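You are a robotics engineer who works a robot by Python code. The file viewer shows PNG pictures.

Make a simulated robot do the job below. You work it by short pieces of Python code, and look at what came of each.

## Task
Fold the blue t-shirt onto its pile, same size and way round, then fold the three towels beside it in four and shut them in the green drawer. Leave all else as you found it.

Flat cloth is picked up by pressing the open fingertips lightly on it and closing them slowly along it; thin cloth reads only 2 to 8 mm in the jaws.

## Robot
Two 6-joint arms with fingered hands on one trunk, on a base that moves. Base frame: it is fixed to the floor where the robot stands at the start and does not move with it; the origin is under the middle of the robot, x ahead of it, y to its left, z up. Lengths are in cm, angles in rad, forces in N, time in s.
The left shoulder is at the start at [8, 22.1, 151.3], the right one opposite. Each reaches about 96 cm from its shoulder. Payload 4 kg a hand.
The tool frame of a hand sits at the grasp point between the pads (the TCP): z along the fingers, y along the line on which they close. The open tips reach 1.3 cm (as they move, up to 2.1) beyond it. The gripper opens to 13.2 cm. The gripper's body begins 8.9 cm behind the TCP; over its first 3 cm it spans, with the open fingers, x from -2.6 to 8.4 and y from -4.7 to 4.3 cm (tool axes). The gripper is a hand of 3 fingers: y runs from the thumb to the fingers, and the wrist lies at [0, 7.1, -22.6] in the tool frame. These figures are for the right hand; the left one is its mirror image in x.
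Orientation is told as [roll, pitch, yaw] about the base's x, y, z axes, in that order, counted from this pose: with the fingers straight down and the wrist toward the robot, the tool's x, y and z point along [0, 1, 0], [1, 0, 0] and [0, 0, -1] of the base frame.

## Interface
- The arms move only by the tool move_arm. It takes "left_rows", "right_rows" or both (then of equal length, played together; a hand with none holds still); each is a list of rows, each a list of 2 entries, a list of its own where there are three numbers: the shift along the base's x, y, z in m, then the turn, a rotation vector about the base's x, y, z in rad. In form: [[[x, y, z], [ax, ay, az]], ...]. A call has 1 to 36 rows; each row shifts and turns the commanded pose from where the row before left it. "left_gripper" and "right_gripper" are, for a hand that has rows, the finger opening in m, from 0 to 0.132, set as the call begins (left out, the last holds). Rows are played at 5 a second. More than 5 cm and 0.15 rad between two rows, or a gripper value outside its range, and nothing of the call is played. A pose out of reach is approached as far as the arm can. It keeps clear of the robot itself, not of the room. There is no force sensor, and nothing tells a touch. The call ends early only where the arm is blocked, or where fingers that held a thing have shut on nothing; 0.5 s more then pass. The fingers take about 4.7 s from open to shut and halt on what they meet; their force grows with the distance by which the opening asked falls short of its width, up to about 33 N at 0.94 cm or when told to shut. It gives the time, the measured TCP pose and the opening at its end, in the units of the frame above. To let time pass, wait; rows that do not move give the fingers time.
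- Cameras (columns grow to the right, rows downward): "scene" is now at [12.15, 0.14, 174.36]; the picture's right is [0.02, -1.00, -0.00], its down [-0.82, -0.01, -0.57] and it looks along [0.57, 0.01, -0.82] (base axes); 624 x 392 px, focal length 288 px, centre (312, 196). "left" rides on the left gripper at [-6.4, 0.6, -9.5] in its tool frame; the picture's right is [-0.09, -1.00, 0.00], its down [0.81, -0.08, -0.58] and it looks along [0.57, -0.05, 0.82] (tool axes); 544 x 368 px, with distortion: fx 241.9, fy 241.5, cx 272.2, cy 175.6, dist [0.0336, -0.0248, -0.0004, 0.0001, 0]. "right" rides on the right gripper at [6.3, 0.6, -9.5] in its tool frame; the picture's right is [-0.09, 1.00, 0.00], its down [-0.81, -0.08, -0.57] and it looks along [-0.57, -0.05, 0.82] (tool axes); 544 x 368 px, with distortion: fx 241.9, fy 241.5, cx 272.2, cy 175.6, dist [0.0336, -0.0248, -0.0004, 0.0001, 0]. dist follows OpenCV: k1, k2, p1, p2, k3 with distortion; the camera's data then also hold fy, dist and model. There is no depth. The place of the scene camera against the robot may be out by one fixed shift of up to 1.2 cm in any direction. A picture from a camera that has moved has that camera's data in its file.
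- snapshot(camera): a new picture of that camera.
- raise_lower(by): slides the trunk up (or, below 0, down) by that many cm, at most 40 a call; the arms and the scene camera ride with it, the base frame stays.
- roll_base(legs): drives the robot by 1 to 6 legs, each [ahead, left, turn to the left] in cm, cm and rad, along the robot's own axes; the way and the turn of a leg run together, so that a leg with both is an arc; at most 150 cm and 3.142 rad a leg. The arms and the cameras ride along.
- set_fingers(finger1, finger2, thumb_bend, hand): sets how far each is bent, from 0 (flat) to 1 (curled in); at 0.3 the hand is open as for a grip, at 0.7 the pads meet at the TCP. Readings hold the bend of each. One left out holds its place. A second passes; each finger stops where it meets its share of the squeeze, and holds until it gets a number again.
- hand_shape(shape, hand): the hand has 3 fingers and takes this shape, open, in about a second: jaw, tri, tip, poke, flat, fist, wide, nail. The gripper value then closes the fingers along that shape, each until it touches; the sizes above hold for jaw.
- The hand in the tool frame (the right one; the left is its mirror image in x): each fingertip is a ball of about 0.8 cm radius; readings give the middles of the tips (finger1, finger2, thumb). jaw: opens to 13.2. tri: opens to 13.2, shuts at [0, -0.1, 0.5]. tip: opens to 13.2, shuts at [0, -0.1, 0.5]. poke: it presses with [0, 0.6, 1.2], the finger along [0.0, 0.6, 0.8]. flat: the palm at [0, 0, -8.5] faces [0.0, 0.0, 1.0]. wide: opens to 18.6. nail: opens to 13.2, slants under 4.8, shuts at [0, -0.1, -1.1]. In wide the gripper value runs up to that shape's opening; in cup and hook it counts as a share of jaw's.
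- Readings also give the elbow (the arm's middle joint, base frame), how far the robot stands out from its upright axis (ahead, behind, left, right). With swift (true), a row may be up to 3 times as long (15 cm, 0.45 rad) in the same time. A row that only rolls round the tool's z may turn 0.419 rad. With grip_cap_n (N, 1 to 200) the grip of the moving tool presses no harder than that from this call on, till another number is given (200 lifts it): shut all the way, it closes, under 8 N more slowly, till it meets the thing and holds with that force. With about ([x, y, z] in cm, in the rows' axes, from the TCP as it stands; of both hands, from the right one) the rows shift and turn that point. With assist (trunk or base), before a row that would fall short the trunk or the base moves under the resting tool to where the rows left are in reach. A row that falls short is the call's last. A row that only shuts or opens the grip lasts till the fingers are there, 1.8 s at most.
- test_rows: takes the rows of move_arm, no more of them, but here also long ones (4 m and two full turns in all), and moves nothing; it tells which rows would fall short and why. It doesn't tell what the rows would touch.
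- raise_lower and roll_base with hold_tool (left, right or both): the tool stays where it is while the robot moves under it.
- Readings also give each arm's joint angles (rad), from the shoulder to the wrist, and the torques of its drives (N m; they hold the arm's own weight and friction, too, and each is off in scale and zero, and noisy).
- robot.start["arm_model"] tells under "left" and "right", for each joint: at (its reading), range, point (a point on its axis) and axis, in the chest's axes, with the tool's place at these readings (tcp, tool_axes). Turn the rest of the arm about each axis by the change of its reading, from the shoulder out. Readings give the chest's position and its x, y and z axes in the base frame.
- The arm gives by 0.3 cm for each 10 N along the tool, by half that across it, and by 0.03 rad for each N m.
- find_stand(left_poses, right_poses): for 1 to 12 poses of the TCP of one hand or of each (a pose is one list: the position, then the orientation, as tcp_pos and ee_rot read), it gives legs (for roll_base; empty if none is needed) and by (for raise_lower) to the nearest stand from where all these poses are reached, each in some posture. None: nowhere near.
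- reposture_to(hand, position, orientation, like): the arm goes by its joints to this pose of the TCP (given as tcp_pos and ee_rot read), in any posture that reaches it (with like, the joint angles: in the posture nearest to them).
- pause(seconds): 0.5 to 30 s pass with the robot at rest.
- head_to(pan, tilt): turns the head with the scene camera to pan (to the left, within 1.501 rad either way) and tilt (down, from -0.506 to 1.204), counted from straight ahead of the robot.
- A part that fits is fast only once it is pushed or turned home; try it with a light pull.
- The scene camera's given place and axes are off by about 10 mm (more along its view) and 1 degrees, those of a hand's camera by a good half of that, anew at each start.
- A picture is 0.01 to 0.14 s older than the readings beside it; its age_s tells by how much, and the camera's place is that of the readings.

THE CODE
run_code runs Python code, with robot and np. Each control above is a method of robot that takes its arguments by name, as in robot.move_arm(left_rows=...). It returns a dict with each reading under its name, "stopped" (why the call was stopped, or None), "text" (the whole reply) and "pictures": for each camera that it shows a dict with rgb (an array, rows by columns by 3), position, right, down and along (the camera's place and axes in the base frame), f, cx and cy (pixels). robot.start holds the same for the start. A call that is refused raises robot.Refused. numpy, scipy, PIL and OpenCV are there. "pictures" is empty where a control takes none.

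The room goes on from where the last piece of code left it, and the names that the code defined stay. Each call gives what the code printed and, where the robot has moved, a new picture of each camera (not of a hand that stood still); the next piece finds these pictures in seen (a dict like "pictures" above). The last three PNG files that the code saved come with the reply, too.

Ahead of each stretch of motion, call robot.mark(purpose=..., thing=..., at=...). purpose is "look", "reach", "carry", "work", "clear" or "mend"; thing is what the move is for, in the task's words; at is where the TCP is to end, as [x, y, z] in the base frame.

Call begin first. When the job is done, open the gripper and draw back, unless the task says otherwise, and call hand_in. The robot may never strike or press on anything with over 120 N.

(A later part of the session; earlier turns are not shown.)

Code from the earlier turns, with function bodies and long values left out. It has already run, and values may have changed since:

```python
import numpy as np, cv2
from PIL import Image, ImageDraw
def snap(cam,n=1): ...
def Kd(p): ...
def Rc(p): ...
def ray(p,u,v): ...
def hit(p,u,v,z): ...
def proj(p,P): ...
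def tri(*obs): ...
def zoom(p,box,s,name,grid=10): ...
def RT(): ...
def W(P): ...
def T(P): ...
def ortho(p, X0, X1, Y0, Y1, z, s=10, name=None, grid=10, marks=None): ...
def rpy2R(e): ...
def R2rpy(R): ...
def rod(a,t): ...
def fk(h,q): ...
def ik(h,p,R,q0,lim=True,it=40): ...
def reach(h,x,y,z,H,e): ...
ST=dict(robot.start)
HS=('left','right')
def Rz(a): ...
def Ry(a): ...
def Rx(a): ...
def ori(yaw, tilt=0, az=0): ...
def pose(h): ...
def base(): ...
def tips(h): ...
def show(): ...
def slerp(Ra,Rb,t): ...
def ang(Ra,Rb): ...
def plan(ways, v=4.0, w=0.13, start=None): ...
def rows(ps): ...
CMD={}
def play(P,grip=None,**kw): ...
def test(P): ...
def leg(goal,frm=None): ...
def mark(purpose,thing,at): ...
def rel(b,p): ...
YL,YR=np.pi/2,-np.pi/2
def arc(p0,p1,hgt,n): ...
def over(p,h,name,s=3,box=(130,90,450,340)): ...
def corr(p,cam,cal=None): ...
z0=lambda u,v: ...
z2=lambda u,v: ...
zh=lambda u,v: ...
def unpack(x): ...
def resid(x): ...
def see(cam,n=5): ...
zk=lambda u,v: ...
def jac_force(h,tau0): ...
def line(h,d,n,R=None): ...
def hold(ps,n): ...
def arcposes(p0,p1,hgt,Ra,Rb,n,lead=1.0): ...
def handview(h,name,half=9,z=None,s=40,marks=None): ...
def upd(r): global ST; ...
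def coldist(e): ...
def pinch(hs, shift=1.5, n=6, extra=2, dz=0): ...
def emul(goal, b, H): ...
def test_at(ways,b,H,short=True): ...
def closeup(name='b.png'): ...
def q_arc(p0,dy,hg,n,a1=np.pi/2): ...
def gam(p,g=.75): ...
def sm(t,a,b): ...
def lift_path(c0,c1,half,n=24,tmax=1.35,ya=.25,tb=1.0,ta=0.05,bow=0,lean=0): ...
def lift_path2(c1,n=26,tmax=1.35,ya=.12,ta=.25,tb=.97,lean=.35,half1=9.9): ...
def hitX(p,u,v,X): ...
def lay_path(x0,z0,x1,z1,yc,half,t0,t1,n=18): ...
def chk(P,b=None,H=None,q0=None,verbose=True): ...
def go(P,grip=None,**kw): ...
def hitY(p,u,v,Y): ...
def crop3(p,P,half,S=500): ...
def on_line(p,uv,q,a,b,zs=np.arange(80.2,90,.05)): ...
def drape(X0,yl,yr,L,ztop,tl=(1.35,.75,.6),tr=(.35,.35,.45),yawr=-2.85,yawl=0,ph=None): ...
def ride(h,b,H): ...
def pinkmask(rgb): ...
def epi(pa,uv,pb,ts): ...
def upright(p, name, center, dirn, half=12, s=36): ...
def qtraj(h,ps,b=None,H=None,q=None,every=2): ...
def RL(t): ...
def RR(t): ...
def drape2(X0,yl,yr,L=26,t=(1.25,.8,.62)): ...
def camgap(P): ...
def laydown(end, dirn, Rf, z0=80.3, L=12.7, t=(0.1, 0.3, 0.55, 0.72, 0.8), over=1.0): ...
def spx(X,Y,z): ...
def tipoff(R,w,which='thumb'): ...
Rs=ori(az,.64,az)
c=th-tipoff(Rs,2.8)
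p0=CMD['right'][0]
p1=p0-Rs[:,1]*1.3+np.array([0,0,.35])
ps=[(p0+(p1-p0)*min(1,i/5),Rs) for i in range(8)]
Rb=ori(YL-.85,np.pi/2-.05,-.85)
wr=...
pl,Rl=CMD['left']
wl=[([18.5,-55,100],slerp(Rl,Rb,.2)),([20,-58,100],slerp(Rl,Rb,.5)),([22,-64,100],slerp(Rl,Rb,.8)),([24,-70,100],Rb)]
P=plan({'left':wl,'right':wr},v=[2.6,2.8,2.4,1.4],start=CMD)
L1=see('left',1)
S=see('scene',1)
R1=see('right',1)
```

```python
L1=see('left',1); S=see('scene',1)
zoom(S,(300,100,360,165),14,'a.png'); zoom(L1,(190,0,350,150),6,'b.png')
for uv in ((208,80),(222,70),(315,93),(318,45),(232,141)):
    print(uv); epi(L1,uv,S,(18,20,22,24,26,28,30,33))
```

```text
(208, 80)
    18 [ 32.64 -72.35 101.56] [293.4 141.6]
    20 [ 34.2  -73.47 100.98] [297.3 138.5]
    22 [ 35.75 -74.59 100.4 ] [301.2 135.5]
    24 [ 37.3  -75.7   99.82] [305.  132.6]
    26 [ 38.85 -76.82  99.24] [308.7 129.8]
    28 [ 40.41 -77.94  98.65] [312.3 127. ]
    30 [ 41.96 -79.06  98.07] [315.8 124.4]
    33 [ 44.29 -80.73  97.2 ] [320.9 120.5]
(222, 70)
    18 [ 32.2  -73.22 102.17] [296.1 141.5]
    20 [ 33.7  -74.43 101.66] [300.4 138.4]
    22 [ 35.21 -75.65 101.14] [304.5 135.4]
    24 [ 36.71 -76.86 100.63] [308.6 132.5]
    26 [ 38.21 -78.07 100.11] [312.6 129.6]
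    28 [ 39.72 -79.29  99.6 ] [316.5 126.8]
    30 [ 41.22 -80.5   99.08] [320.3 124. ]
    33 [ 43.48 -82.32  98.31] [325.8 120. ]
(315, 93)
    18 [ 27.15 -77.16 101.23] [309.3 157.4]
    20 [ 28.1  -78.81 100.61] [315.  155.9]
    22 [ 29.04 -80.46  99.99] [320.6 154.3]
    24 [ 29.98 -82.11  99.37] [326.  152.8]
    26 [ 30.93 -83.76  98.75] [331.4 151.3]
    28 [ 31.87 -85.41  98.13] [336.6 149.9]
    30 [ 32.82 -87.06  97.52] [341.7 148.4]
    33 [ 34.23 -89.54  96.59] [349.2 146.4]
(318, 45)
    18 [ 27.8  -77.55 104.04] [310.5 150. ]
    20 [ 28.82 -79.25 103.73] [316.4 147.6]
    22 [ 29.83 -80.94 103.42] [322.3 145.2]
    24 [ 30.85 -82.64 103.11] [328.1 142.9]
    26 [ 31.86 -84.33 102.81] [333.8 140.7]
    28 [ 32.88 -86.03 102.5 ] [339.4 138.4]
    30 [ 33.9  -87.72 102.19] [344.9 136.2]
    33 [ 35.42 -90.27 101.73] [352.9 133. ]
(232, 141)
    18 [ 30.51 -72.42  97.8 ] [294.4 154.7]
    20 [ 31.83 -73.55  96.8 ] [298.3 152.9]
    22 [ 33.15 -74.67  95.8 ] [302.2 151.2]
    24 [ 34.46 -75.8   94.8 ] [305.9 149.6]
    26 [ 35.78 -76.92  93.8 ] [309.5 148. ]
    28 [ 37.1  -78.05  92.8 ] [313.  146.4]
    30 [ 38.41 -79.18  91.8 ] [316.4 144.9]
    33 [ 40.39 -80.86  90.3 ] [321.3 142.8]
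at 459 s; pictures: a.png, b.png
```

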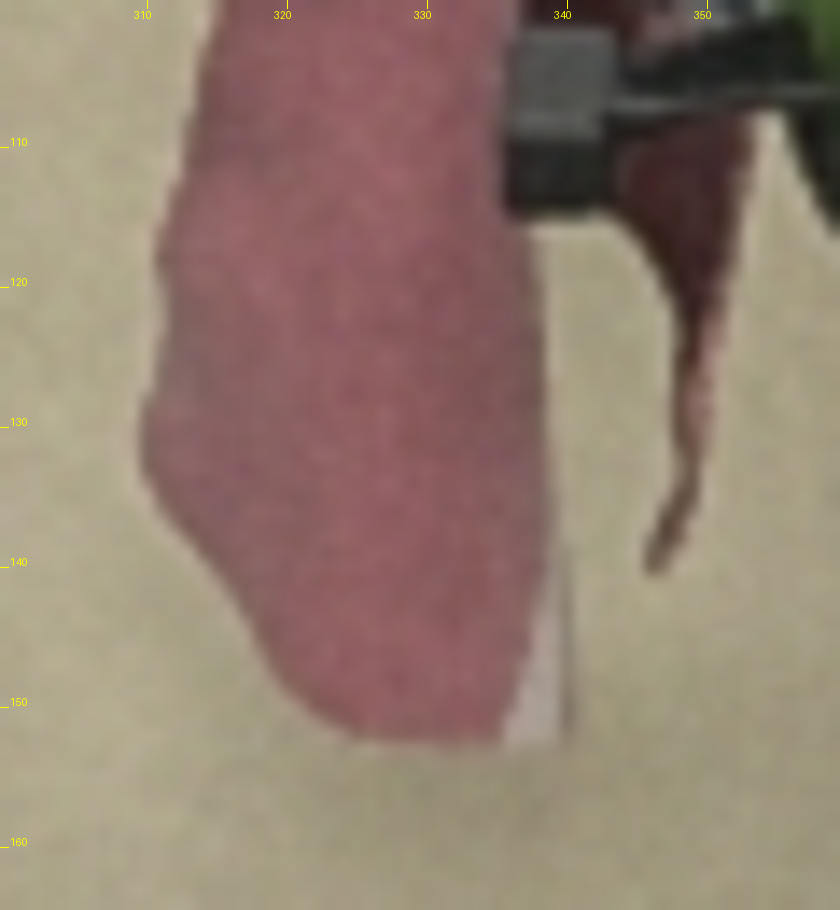

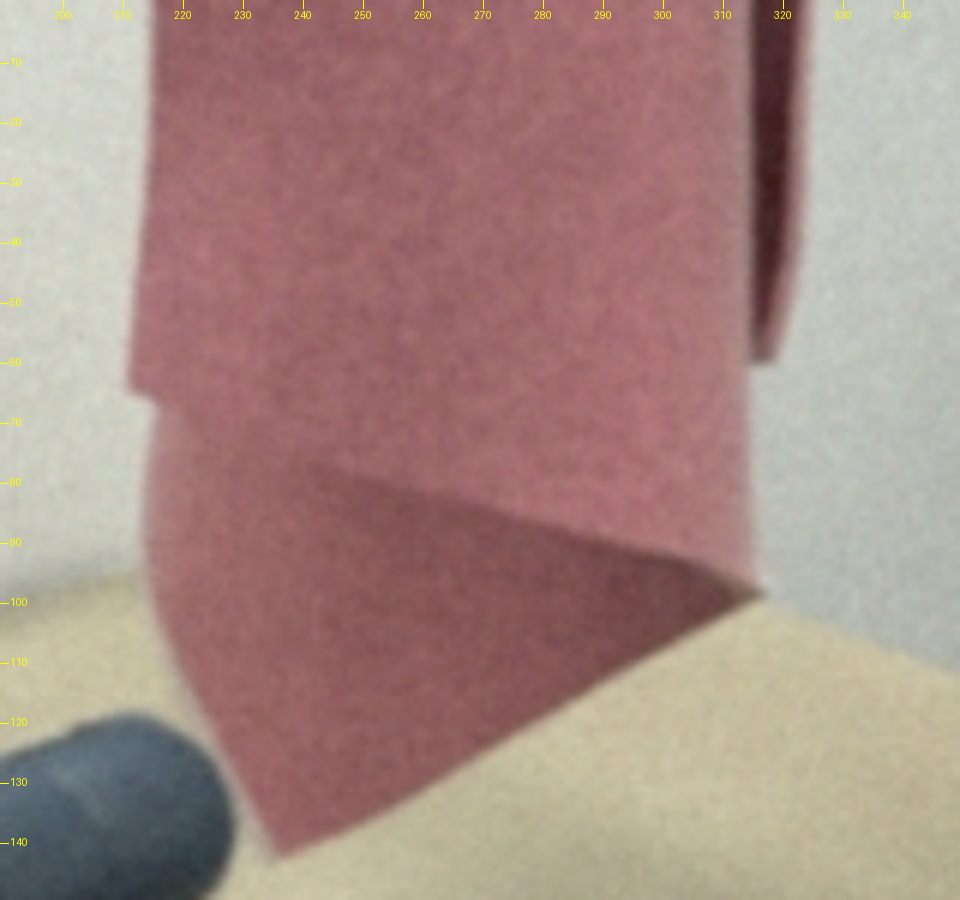

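```python
X_,e=tri((L1,211,65),(S,309.5,130)); D=T(X_); print(D,e)
pr,Rr=CMD['right']
for rot in (.6,.8,1.0):
    for pt in ([37,-85,123],[39,-84,121]):
        print(rot,pt,np.array(pt)+Rz(rot)@(D-pr),end=''); chk(plan({'right':[(pt,Rz(rot)@Rr)]},w=.08,start=CMD))
```

```text
[ 37.96 -76.95 100.6 ] [0.28, 0.28]
0.6 [37, -85, 123] [ 33.25 -77.81 100.6 ]  right OK err 0.01 margin 0.30 (j5) step 0.09 elbow z 115 Y -100 col 27.0 wrist Y -95 X 27  q [ 0.04  0.47  1.64  0.68 -1.71 -0.91]
0.6 [39, -84, 121] [ 35.25 -76.81  98.6 ]  right OK err 0.01 margin 0.38 (j5) step 0.09 elbow z 115 Y -100 col 27.0 wrist Y -95 X 29  q [ 0.02  0.5   1.53  0.66 -1.63 -0.94]
0.8 [37, -85, 123] [ 31.89 -78.7  100.6 ]  right OK err 0.01 margin 0.23 (j5) step 0.09 elbow z 115 Y -100 col 27.0 wrist Y -95 X 31  q [ 0.07  0.57  1.47  0.75 -1.78 -1.1 ]
0.8 [39, -84, 121] [ 33.89 -77.7   98.6 ]  right OK err 0.01 margin 0.30 (j5) step 0.09 elbow z 115 Y -100 col 27.0 wrist Y -95 X 33  q [ 0.05  0.61  1.35  0.74 -1.71 -1.15]
1.0 [37, -85, 123] [ 30.74 -79.84 100.6 ]  right OK err 0.01 margin 0.16 (j5) step 0.09 elbow z 115 Y -100 col 27.0 wrist Y -95 X 35  q [ 0.07  0.69  1.26  0.79 -1.85 -1.31]
1.0 [39, -84, 121] [ 32.74 -78.84  98.6 ]  right OK err 0.01 margin 0.24 (j5) step 0.11 elbow z 115 Y -100 col 27.0 wrist Y -95 X 37  q [ 0.06  0.74  1.12  0.77 -1.77 -1.37]
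at 459 s; pictures: none, as the robot has not moved
```

```python
def smooth2(goals,n):
    ss=[(1-np.cos(np.pi*i/n))/2 for i in range(n+1)]
    return {h:[(CMD[h][0]+(np.array(g_[0],float)-CMD[h][0])*s,slerp(CMD[h][1],g_[1],s)) for s in ss] for h,g_ in goals.items()}
azl=-1.05; Rb=ori(YL+azl,np.pi/2,azl); d=Rb[:,2]; g=np.array([32.6,-81.6,102.6]); c=g-.5*d
P=smooth2({'right':([38,-85,123],Rz(1.0)@Rr),'left':(c-d*9,Rb)},16)
chk(plan({'left':[(c-d*9,Rb),(c+d,Rb)]},v=1.5,w=.07,start=CMD))
mark('reach','pink towel, second corner',c)
r=go(P,{'left':4.5})
r=upd(robot.pause(seconds=1))
L1=see('left',1); S=see('scene',1)
Image.fromarray(L1['rgb']).resize((1088,736),Image.BICUBIC).save('c.png'); zoom(S,(285,85,365,170),10,'a.png')
```

```text
left OK err 0.02 margin 0.11 (j5) step 0.08 elbow z 113 Y -55 col 23.1 wrist Y -48 X 28  q [-0.02  0.52  0.64  1.51 -1.71 -0.41]
  right OK err 0.02 margin 0.18 (j5) step 0.10 elbow z 115 Y -100 col 27.0 wrist Y -95 X 36  q [ 0.07  0.72  1.2   0.78 -1.83 -1.33]
  left OK err 0.02 margin 0.11 (j5) step 0.03 elbow z 113 Y -55 col 23.1 wrist Y -48 X 23  q [ 0.16  0.33  0.95  1.47 -1.89 -0.3 ]
at 464 s; pictures: scene, right, left, c.png, a.png
```

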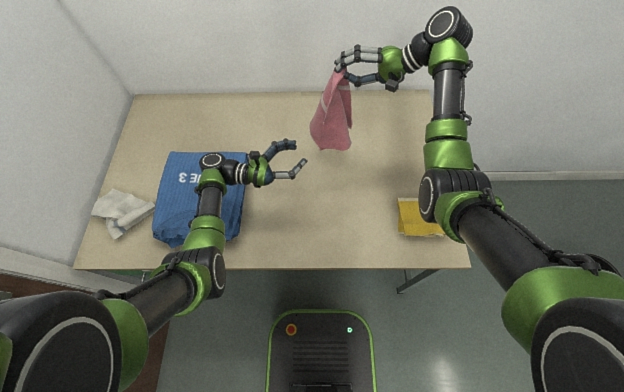

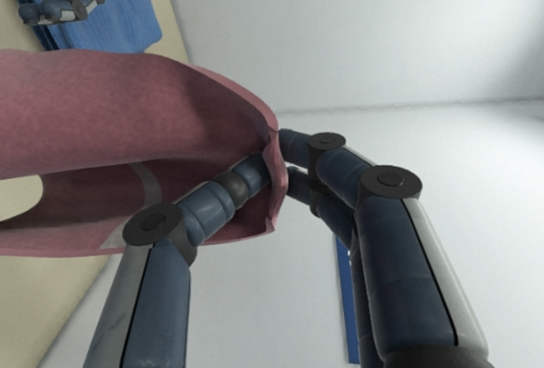

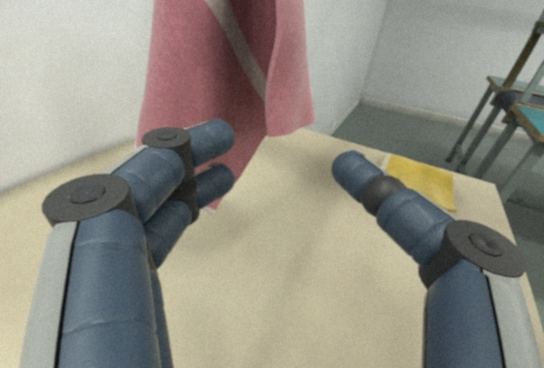

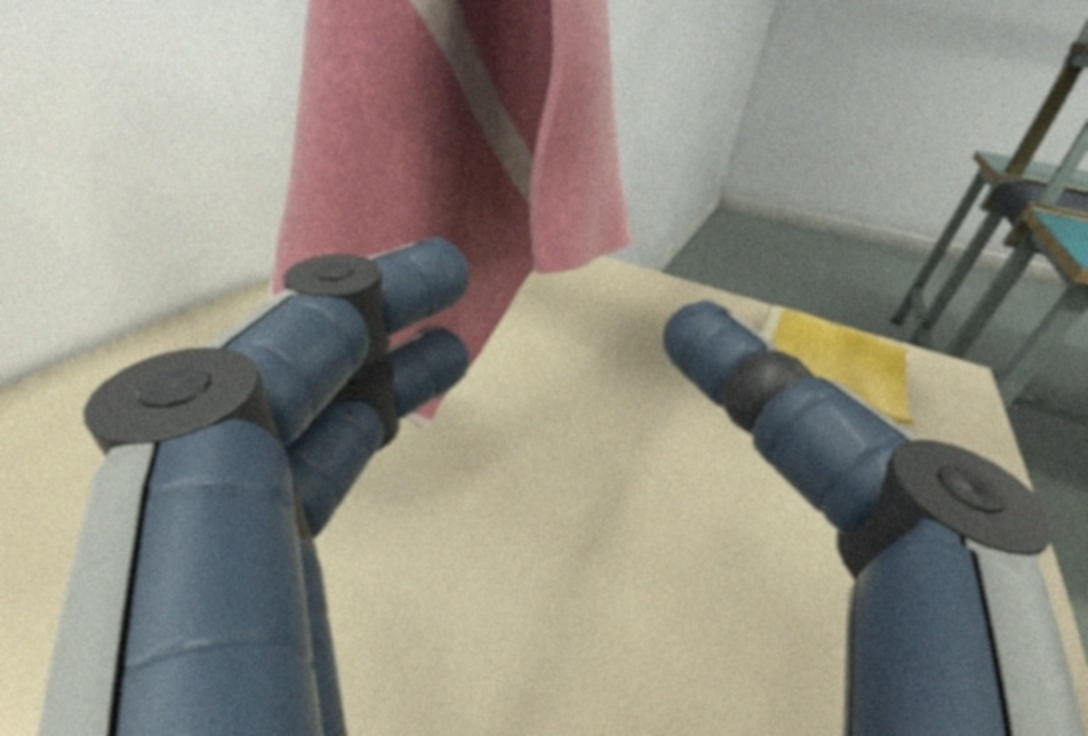

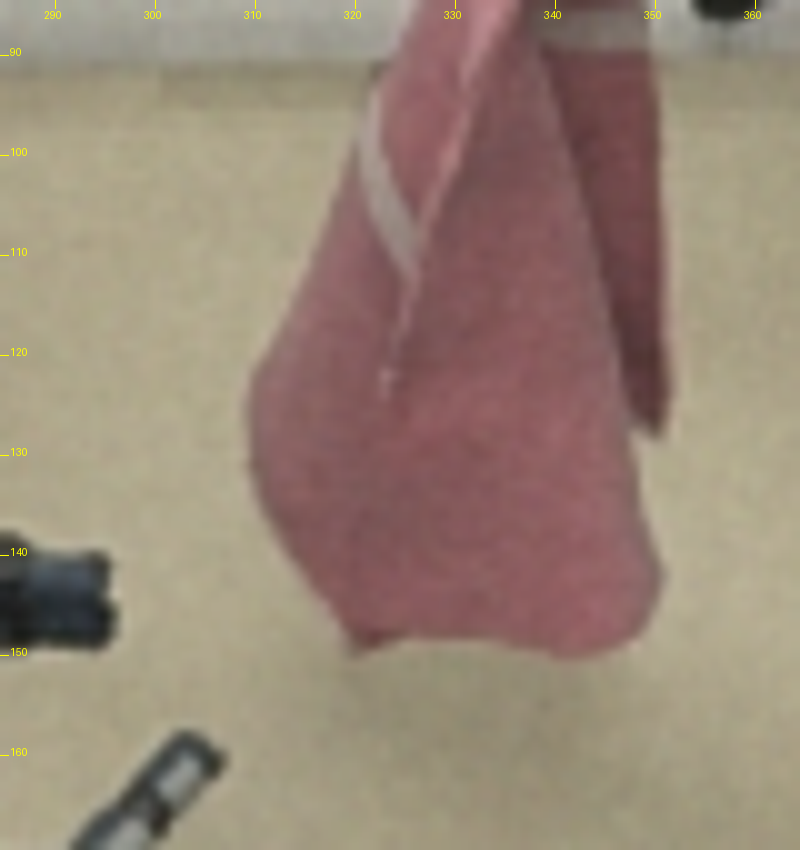

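```python
epi(L1,(267,136),S,(16,17,18,19,20))
epi(L1,(314,122),S,(23,25,27,29))
epi(L1,(274,40),S,(15,16,17,18))
```

```text
16 [ 30.92 -77.16 101.91] [309.3 145.6]
    17 [ 31.35 -77.95 101.47] [312.  145.2]
    18 [ 31.79 -78.74 101.04] [314.6 144.8]
    19 [ 32.22 -79.53 100.61] [317.3 144.5]
    20 [ 32.66 -80.32 100.17] [319.9 144.1]
    23 [ 30.41 -84.95 100.46] [335.6 149.5]
    25 [ 30.97 -86.73  99.73] [341.3 149.3]
    27 [ 31.53 -88.5   99.  ] [346.9 149.1]
    29 [ 32.09 -90.28  98.27] [352.4 148.9]
    15 [ 31.12 -77.62 107.32] [310.3 133.4]
    16 [ 31.6  -78.49 107.22] [313.5 132.2]
    17 [ 32.07 -79.37 107.12] [316.6 131. ]
    18 [ 32.55 -80.24 107.01] [319.7 129.9]
at 464 s; pictures: none, as the robot has not moved
```

```python
g=np.array([32.3,-82.2,102.4]); c=g-.5*d
r=go(plan({'left':[(c-d*3+Rb[:,1]*.6,Rb),(c,Rb)]},v=[1.8,1],start=CMD))
La=see('left',1)
Image.fromarray(La['rgb']).resize((1088,736),Image.BICUBIC).save('c.png')
S=see('scene',1); zoom(S,(285,85,365,170),10,'a.png')
```

```text
left OK err 0.01 margin 0.11 (j5) step 0.05 elbow z 116 Y -55 col 30.8 wrist Y -50 X 27  q [-0.02  0.49  0.7   1.51 -1.72 -0.39]
at 467 s; pictures: scene, left, c.png, a.png
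```

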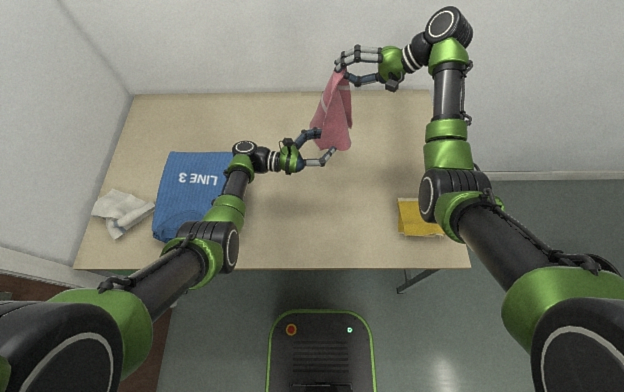

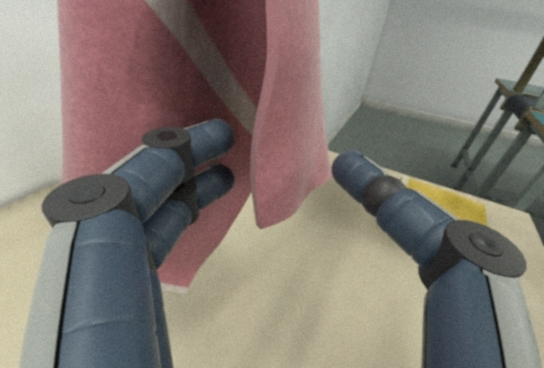

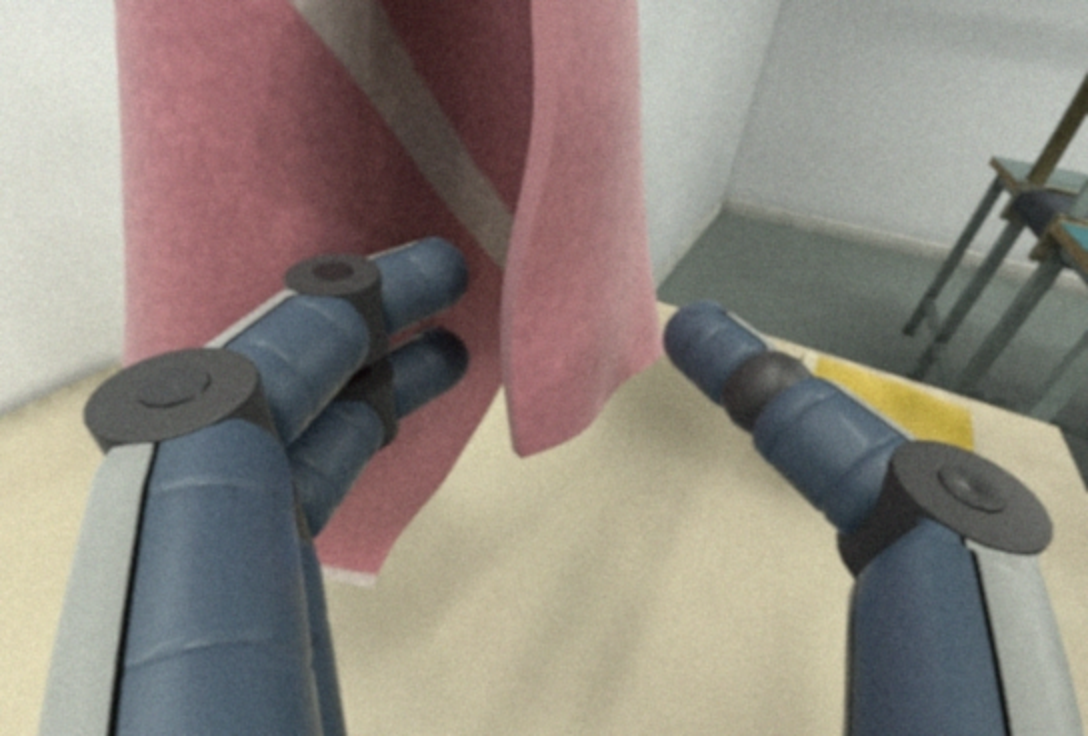

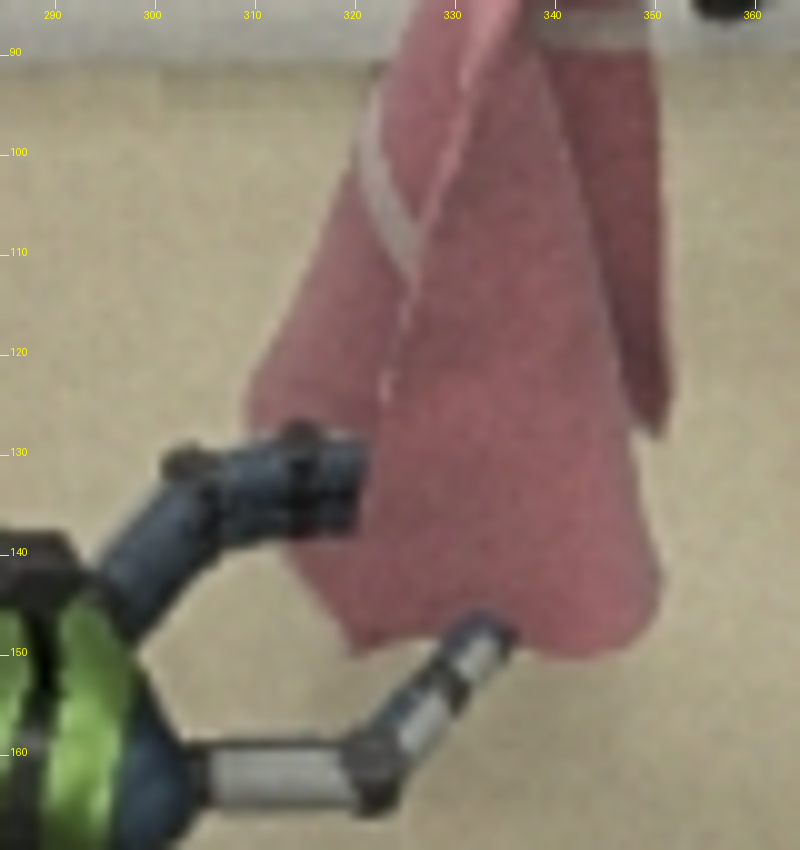

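```python
X_,e=tri((L1,267,136),(La,261,229)); print(T(X_),e)
r=play({'left':hold([CMD['left']],9)},{'left':0})
print(ST['left_width'],(tips('left')-pose('left')[0])@pose('left')[1])
tl=(tips('left')-pose('left')[0])@pose('left')[1]
assert min(tl[0,1],tl[1,1])-tl[2,1]>.7
def RR(t): return ori(0,t)@Ry(.5)
yl,yr=-68.4,-91.7
w1,w2=drape2(22,yl,yr)
pre={'left':[([32,-75,104.5],slerp(Rb,RL(1.4),.4)),([27,-69.5,110],slerp(Rb,RL(1.4),.8)),([20,yl,111],RL(1.33))],
     'right':[([35,-88,120.5],slerp(CMD['right'][1],RR(1.4),.4)),([28,-91,115],slerp(CMD['right'][1],RR(1.4),.8)),([20,yr,111],RR(1.33))]}
P=plan({h:pre[h]+w1[h]+w2[h] for h in HS},v=2.5,start=CMD); rr=chk(P); print(camgap(P).min())
assert rr['left'][5] and rr['right'][5]
P=plan({h:pre[h]+w1[h][:1] for h in HS},v=[2.2,2.2,2.2,1.5],w=.11,start=CMD)
mark('work','pink towel, spread between both hands',w1['left'][0][0])
r=go(P); show()
S=see('scene',1); L1=see('left',1); R1=see('right',1)
zoom(S,(220,100,420,260),5,'a.png')
Image.fromarray(np.hstack([L1['rgb'],R1['rgb']])).resize((1632,552),Image.BICUBIC).save('b.png')
```

```text
[ 31.72 -79.06 100.92] [0.21, 0.21]
0.0 [[-1.14  0.41  0.49]
 [ 1.13  0.56  0.53]
 [-0.02 -0.65  0.44]]
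  left OK err 0.02 margin 0.26 (j3) step 0.21 elbow z 112 Y -54 col 13.4 wrist Y -57 X 29  q [-0.19  0.11  1.34  0.11 -1.51  0.11]
  right OK err 0.02 margin 0.18 (j5) step 0.20 elbow z 112 Y -102 col 10.2 wrist Y -103 X 36  q [ 0.01  0.15  1.23  0.37 -1.53 -0.37]
17.7
  left OK err 0.02 margin 0.26 (j3) step 0.19 elbow z 112 Y -54 col 13.4 wrist Y -57 X 27  q [-0.36 -0.39  2.31 -0.1  -1.37  0.25]
  right OK err 0.02 margin 0.18 (j5) step 0.08 elbow z 112 Y -102 col 10.2 wrist Y -103 X 36  q [ 0.02 -0.36  2.27  0.39 -1.44 -0.42]
left [ 15.69 -68.32 108.49] rpy [-0.13 -1.25 -0.  ] w 0.0 q [-0.36 -0.41  2.33 -0.1  -1.37  0.25]
right [ 15.85 -91.62 108.14] rpy [ 0.51 -1.26 -0.01] w 0.0 q [ 0.02 -0.38  2.27  0.4  -1.42 -0.43]
base [-32.21 -79.87  -0.  ] H 150.02 t 475.6
at 478 s; pictures: scene, right, left, a.png, b.png
```

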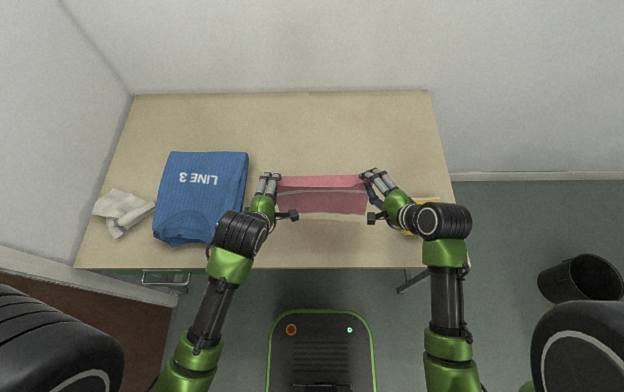

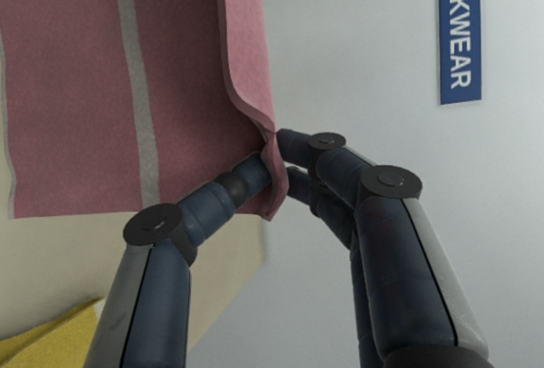

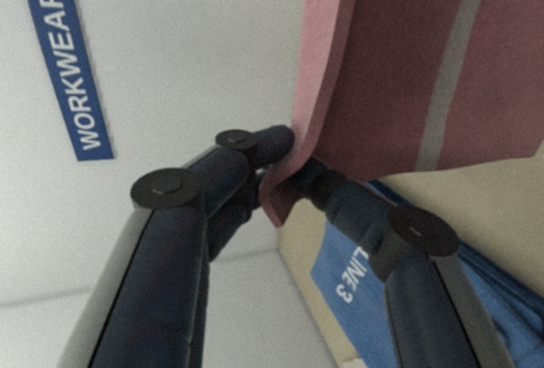

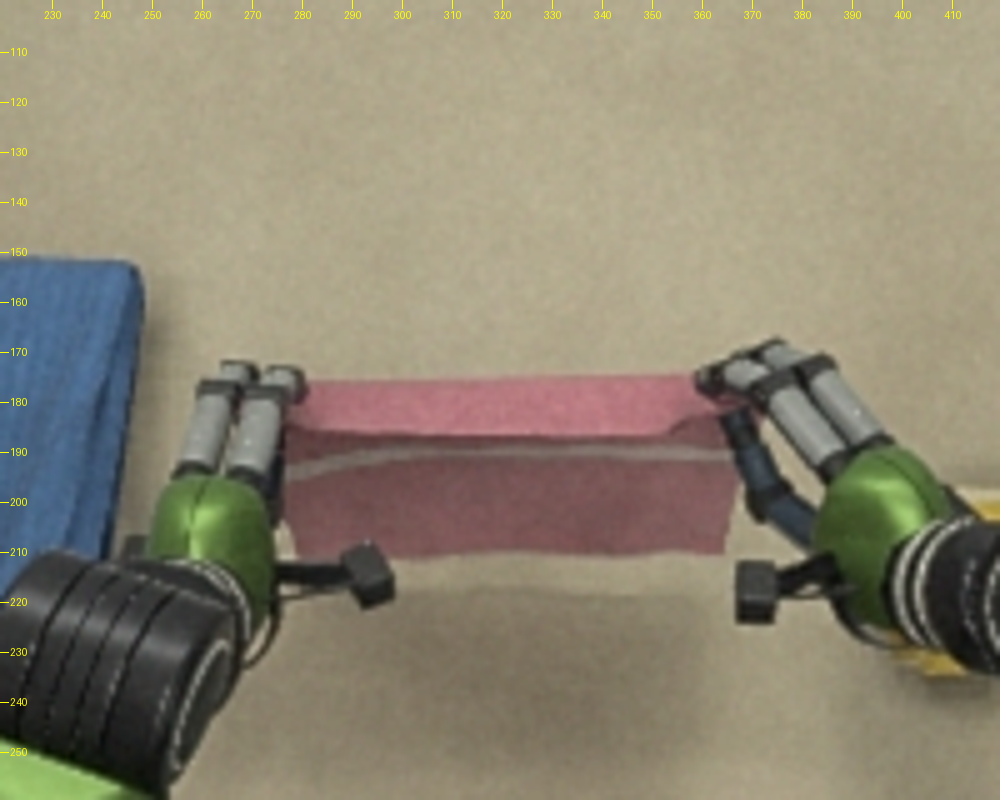

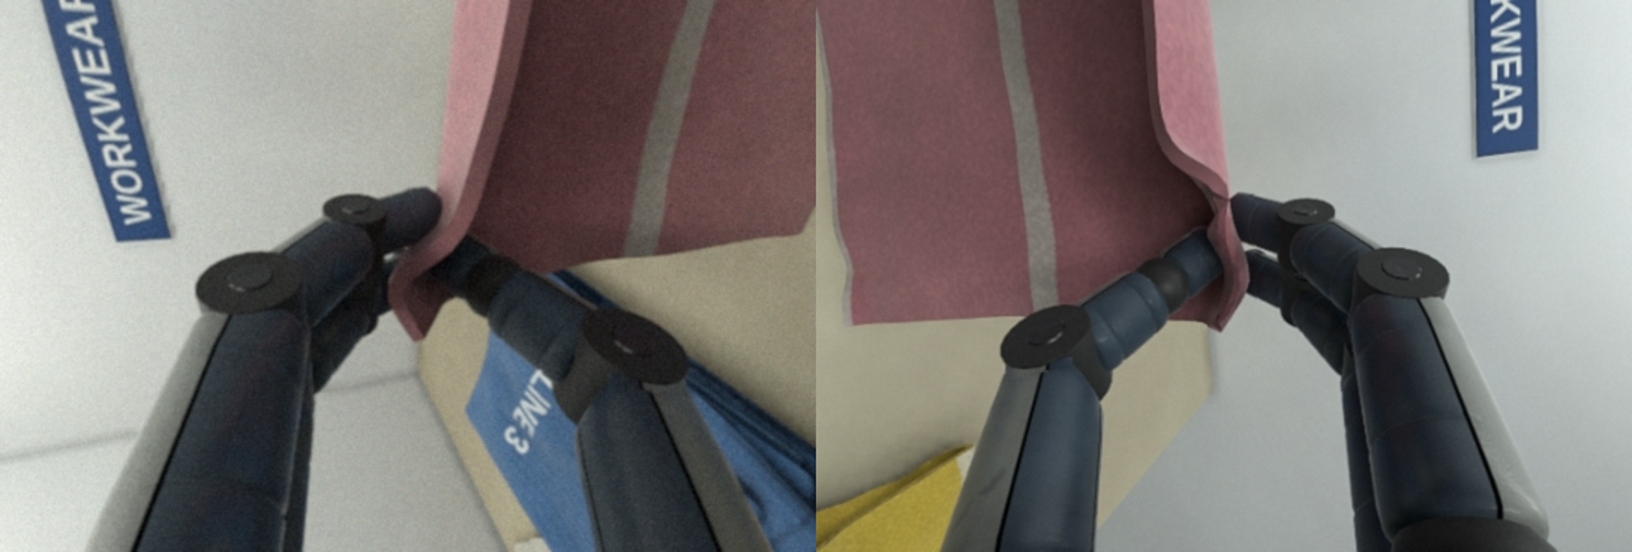

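```python
P=plan({h:w1[h][1:] for h in HS},v=[1.6,2,2.2,2.2],w=.1,start=CMD)
mark('work','pink towel, first fold',w1['left'][-1][0])
r=go(P); show()
S=see('scene',2); L1=see('left',1); R1=see('right',1)
ortho(S,10,55,-103,-57,80.6,16,'a.png',5)
Image.fromarray(np.hstack([L1['rgb'],R1['rgb']])).resize((1632,552),Image.BICUBIC).save('b.png')
```

```text
left OK err 0.01 margin 0.26 (j3) step 0.16 elbow z 112 Y -54 col 13.5 wrist Y -66 X 29  q [-0.15  0.48  0.97  0.08 -1.34  0.05]
  right OK err 0.01 margin 0.30 (j3) step 0.20 elbow z 112 Y -102 col 10.2 wrist Y -103 X 31  q [ 0.01  0.56  0.79  0.39 -1.33 -0.44]
left [ 40.18 -68.37  90.18] rpy [-0.11 -0.81 -0.01] w 0.0 q [-0.15  0.44  1.05  0.07 -1.37  0.06]
right [ 40.3  -91.62  89.77] rpy [ 0.51 -0.8  -0.  ] w 0.0 q [ 0.01  0.52  0.85  0.39 -1.35 -0.45]
base [-32.21 -79.87  -0.  ] H 150.02 t 483.4
at 483 s; pictures: scene, right, left, a.png, b.png
```

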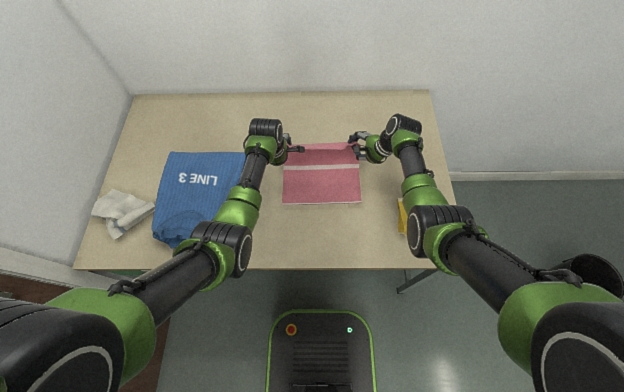

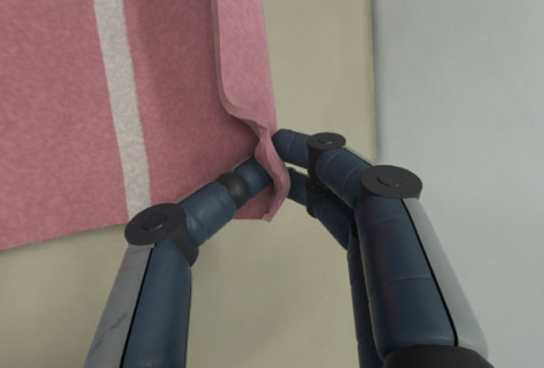

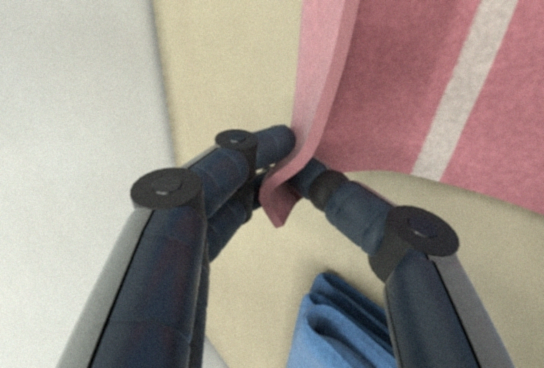

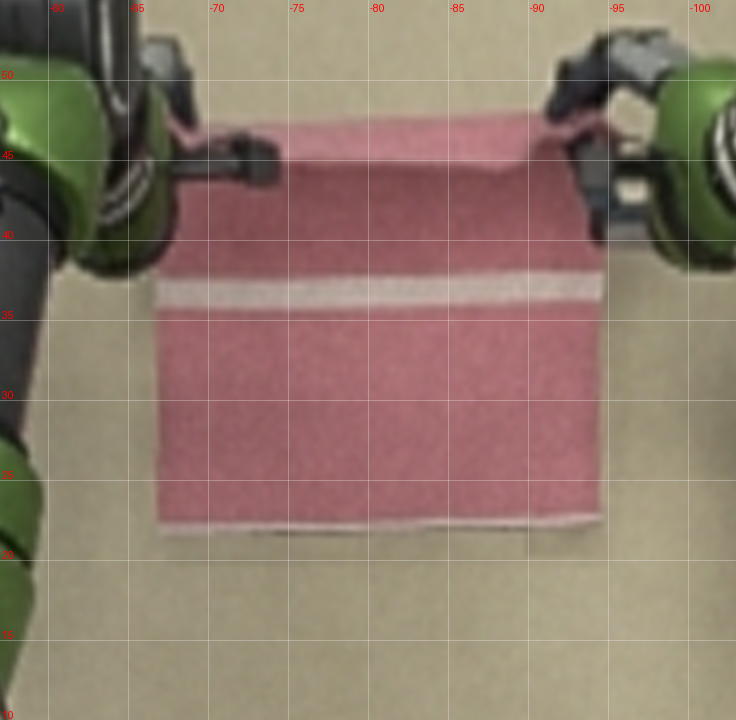

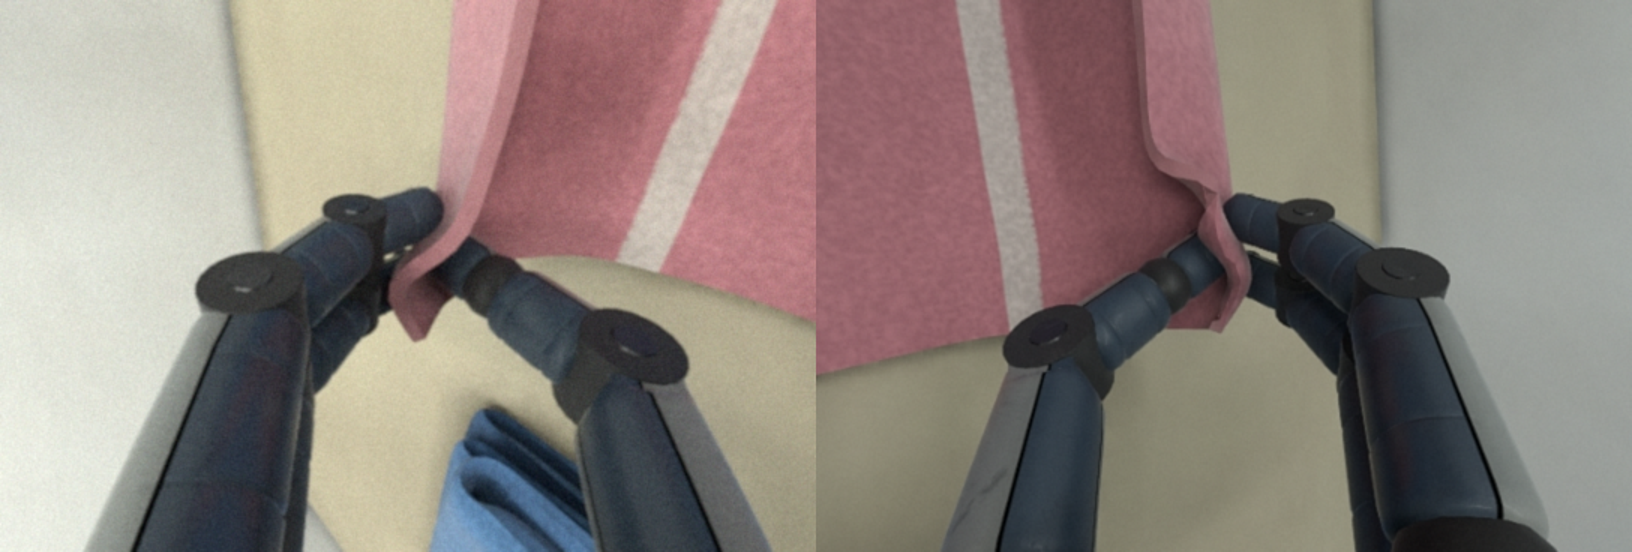

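```python
_,wa=drape2(22.6,-68.5,-91.8); _,wb=drape2(23.2,-68.5,-91.8)
w2={'left':wa['left'],'right':wb['right']}
w2['left'][-1]=([24.4,-68.5,83.3],w2['left'][-1][1]); w2['right'][-1]=([25.0,-91.8,83.3],w2['right'][-1][1])
P=plan(w2,v=[2.3,2.3,2.2,1.6,1],w=.1,start=CMD)
mark('work','pink towel, first fold',w2['left'][-1][0])
r=go(P); show()
S=see('scene',2); L1=see('left',1); R1=see('right',1)
ortho(S,10,50,-103,-57,80.9,18,'a.png',5)
Image.fromarray(np.hstack([L1['rgb'],R1['rgb']])).resize((1632,552),Image.BICUBIC).save('b.png')
```

```text
left OK err 0.02 margin 0.46 (j5) step 0.09 elbow z 113 Y -59 col 22.5 wrist Y -66 X 29  q [-0.19  0.13  1.32  0.11 -1.52  0.11]
  right OK err 0.02 margin 0.45 (j5) step 0.10 elbow z 114 Y -102 col 25.2 wrist Y -103 X 31  q [ 0.01  0.19  1.18  0.37 -1.53 -0.37]
left [ 24.17 -68.46  83.45] rpy [-0.12 -0.63 -0.01] w 0.0 q [-0.19  0.1   1.37  0.1  -1.52  0.11]
right [ 24.85 -91.76  83.05] rpy [ 0.5  -0.62  0.  ] w 0.0 q [ 0.01  0.17  1.21  0.38 -1.53 -0.38]
base [-32.21 -79.87  -0.  ] H 150.02 t 486.3
at 486 s; pictures: scene, right, left, a.png, b.png
```

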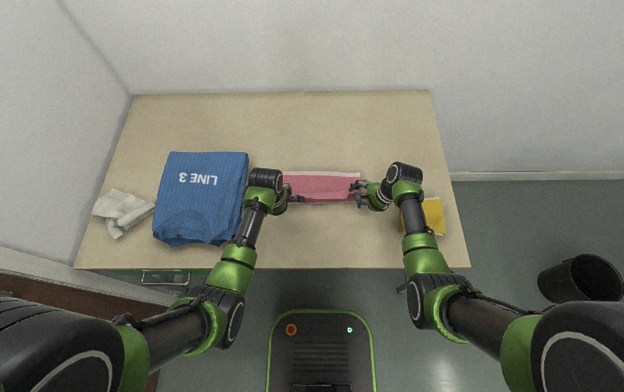

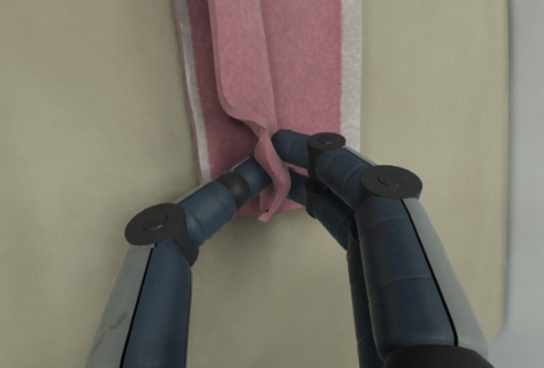

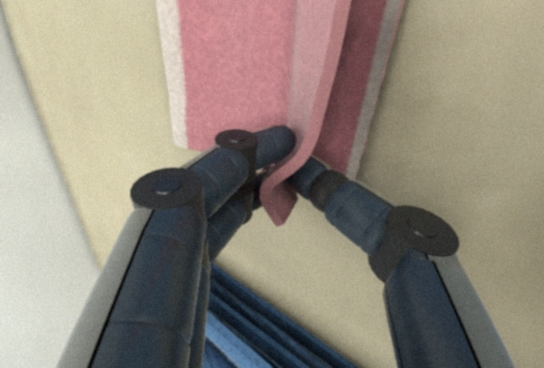

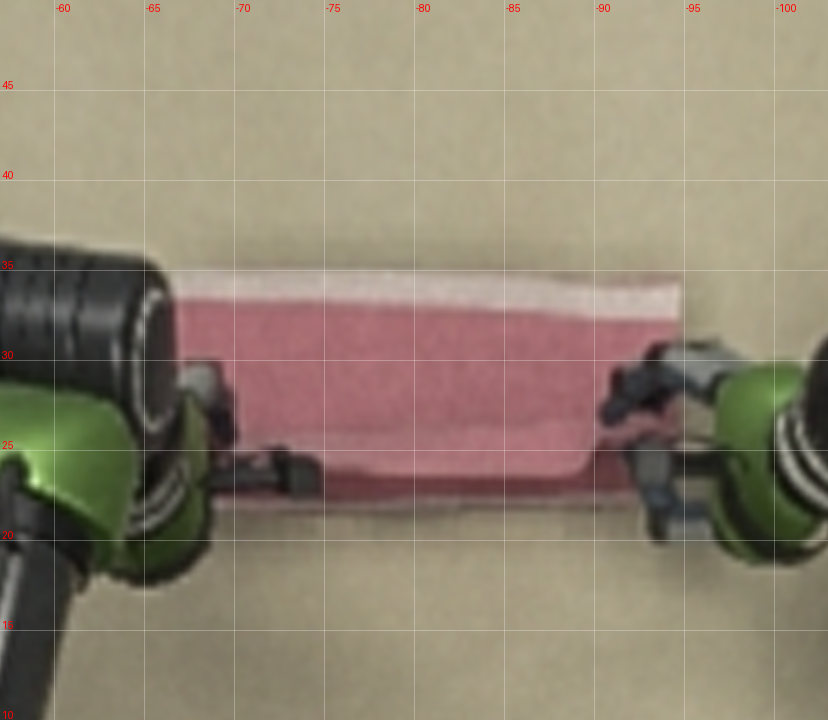

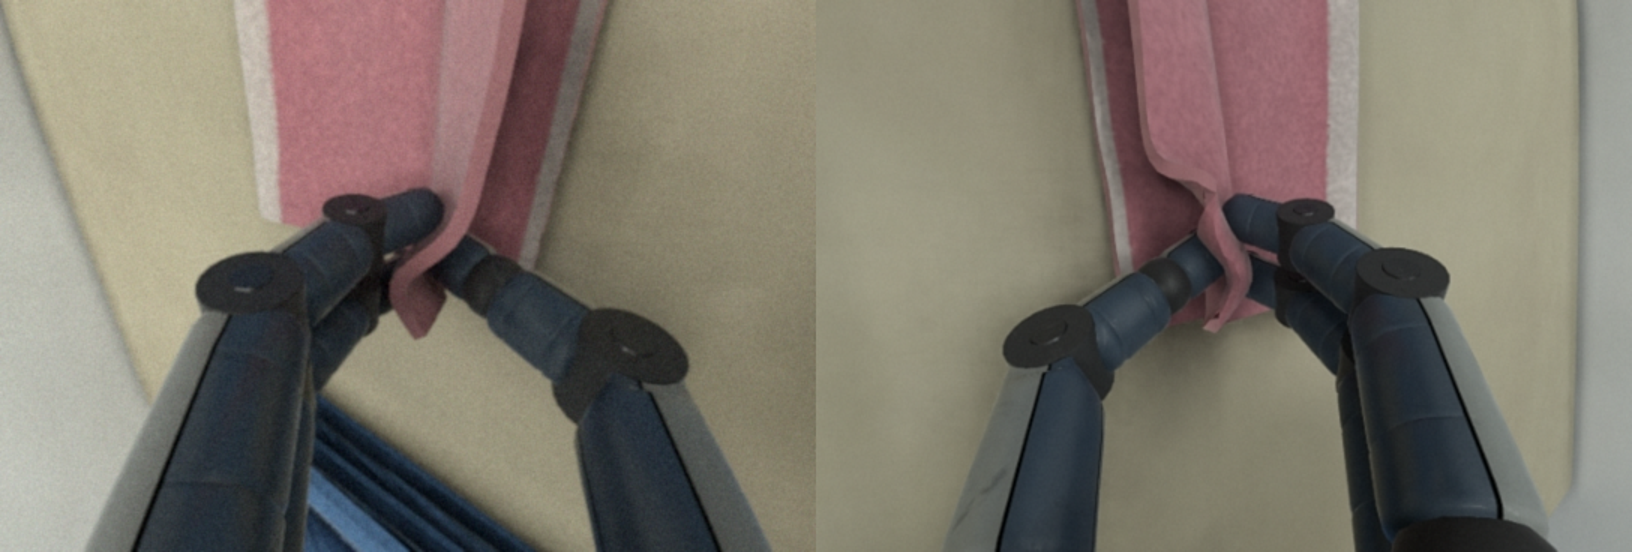

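```python
Rl=CMD['left'][1];Rr=CMD['right'][1]
P=plan({'left':[([26.4,-68.5,86.3],Rl),([24.9,-68.5,83.3],Rl)],'right':[([29,-91.7,86.5],Rr),([26.9,-91.7,83.4],Rr)]},v=1.2,start=CMD)
r=go(P)
S=see('scene',2)
ortho(S,10,50,-103,-57,80.9,18,'a.png',5);
```

```text
left OK err 0.01 margin 0.41 (j5) step 0.02 elbow z 113 Y -59 col 22.6 wrist Y -66 X 19  q [-0.19  0.14  1.3   0.11 -1.51  0.11]
  right OK err 0.01 margin 0.43 (j5) step 0.02 elbow z 114 Y -102 col 25.3 wrist Y -103 X 23  q [ 0.01  0.25  1.11  0.38 -1.51 -0.38]
at 489 s; pictures: scene, right, left, a.png
```

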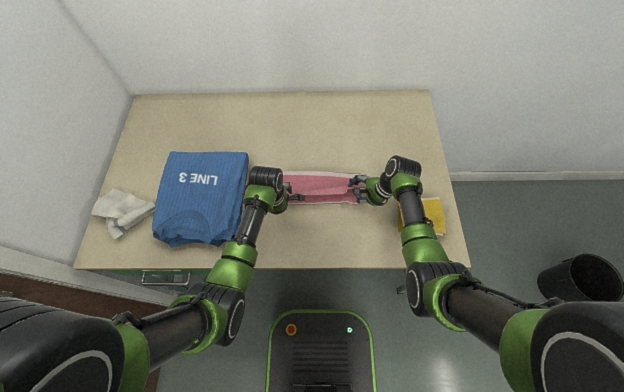

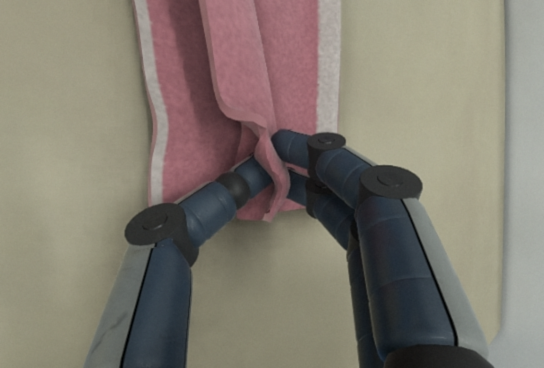

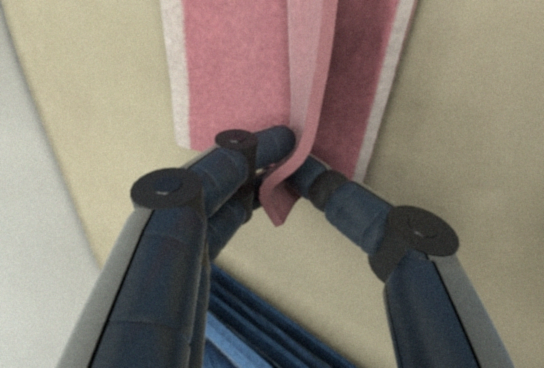

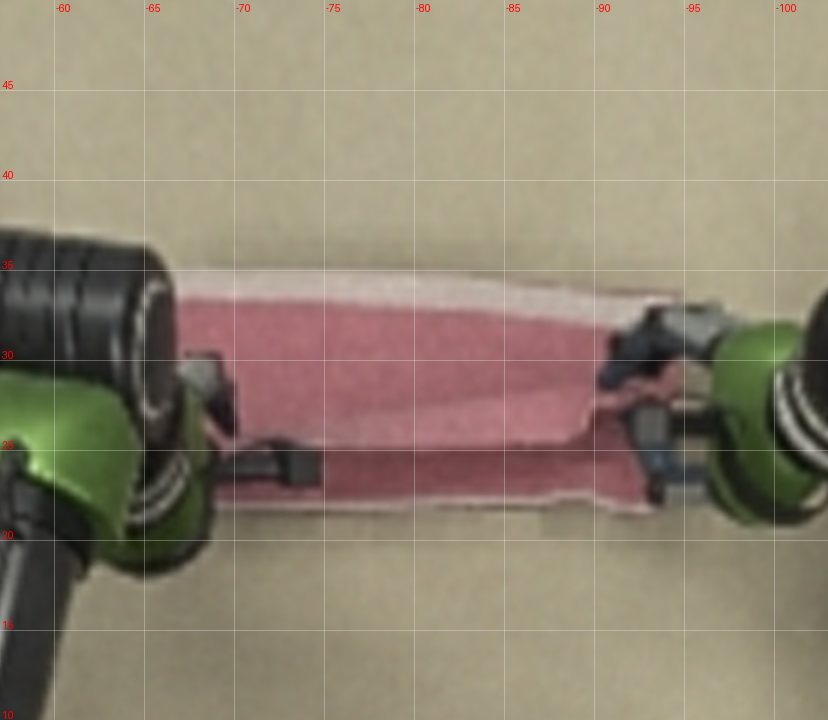

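```python
wl=[([30,-68.4,88.6],RL(.7)),([35,-68.4,90.3],RL(.76)),([40.5,-68.4,90.1],RL(.8))]
wr=[([31,-91.7,87.8],RR(.7)),([35.5,-91.7,89.5],RR(.76)),([40.5,-91.7,90.1],RR(.8))]
mark('mend','pink towel, first fold',[40.5,-68.4,90.1])
r=go(plan({'left':wl,'right':wr},v=2.2,start=CMD))
S=see('scene',2)
ortho(S,10,50,-103,-57,80.6,18,'a.png',5);
```

```text
left OK err 0.00 margin 0.46 (j5) step 0.10 elbow z 113 Y -59 col 23.0 wrist Y -66 X 29  q [-0.15  0.48  0.97  0.08 -1.34  0.05]
  right OK err 0.02 margin 0.48 (j5) step 0.10 elbow z 115 Y -102 col 27.3 wrist Y -103 X 31  q [ 0.01  0.56  0.79  0.39 -1.33 -0.44]
at 491 s; pictures: scene, right, left, a.png
```

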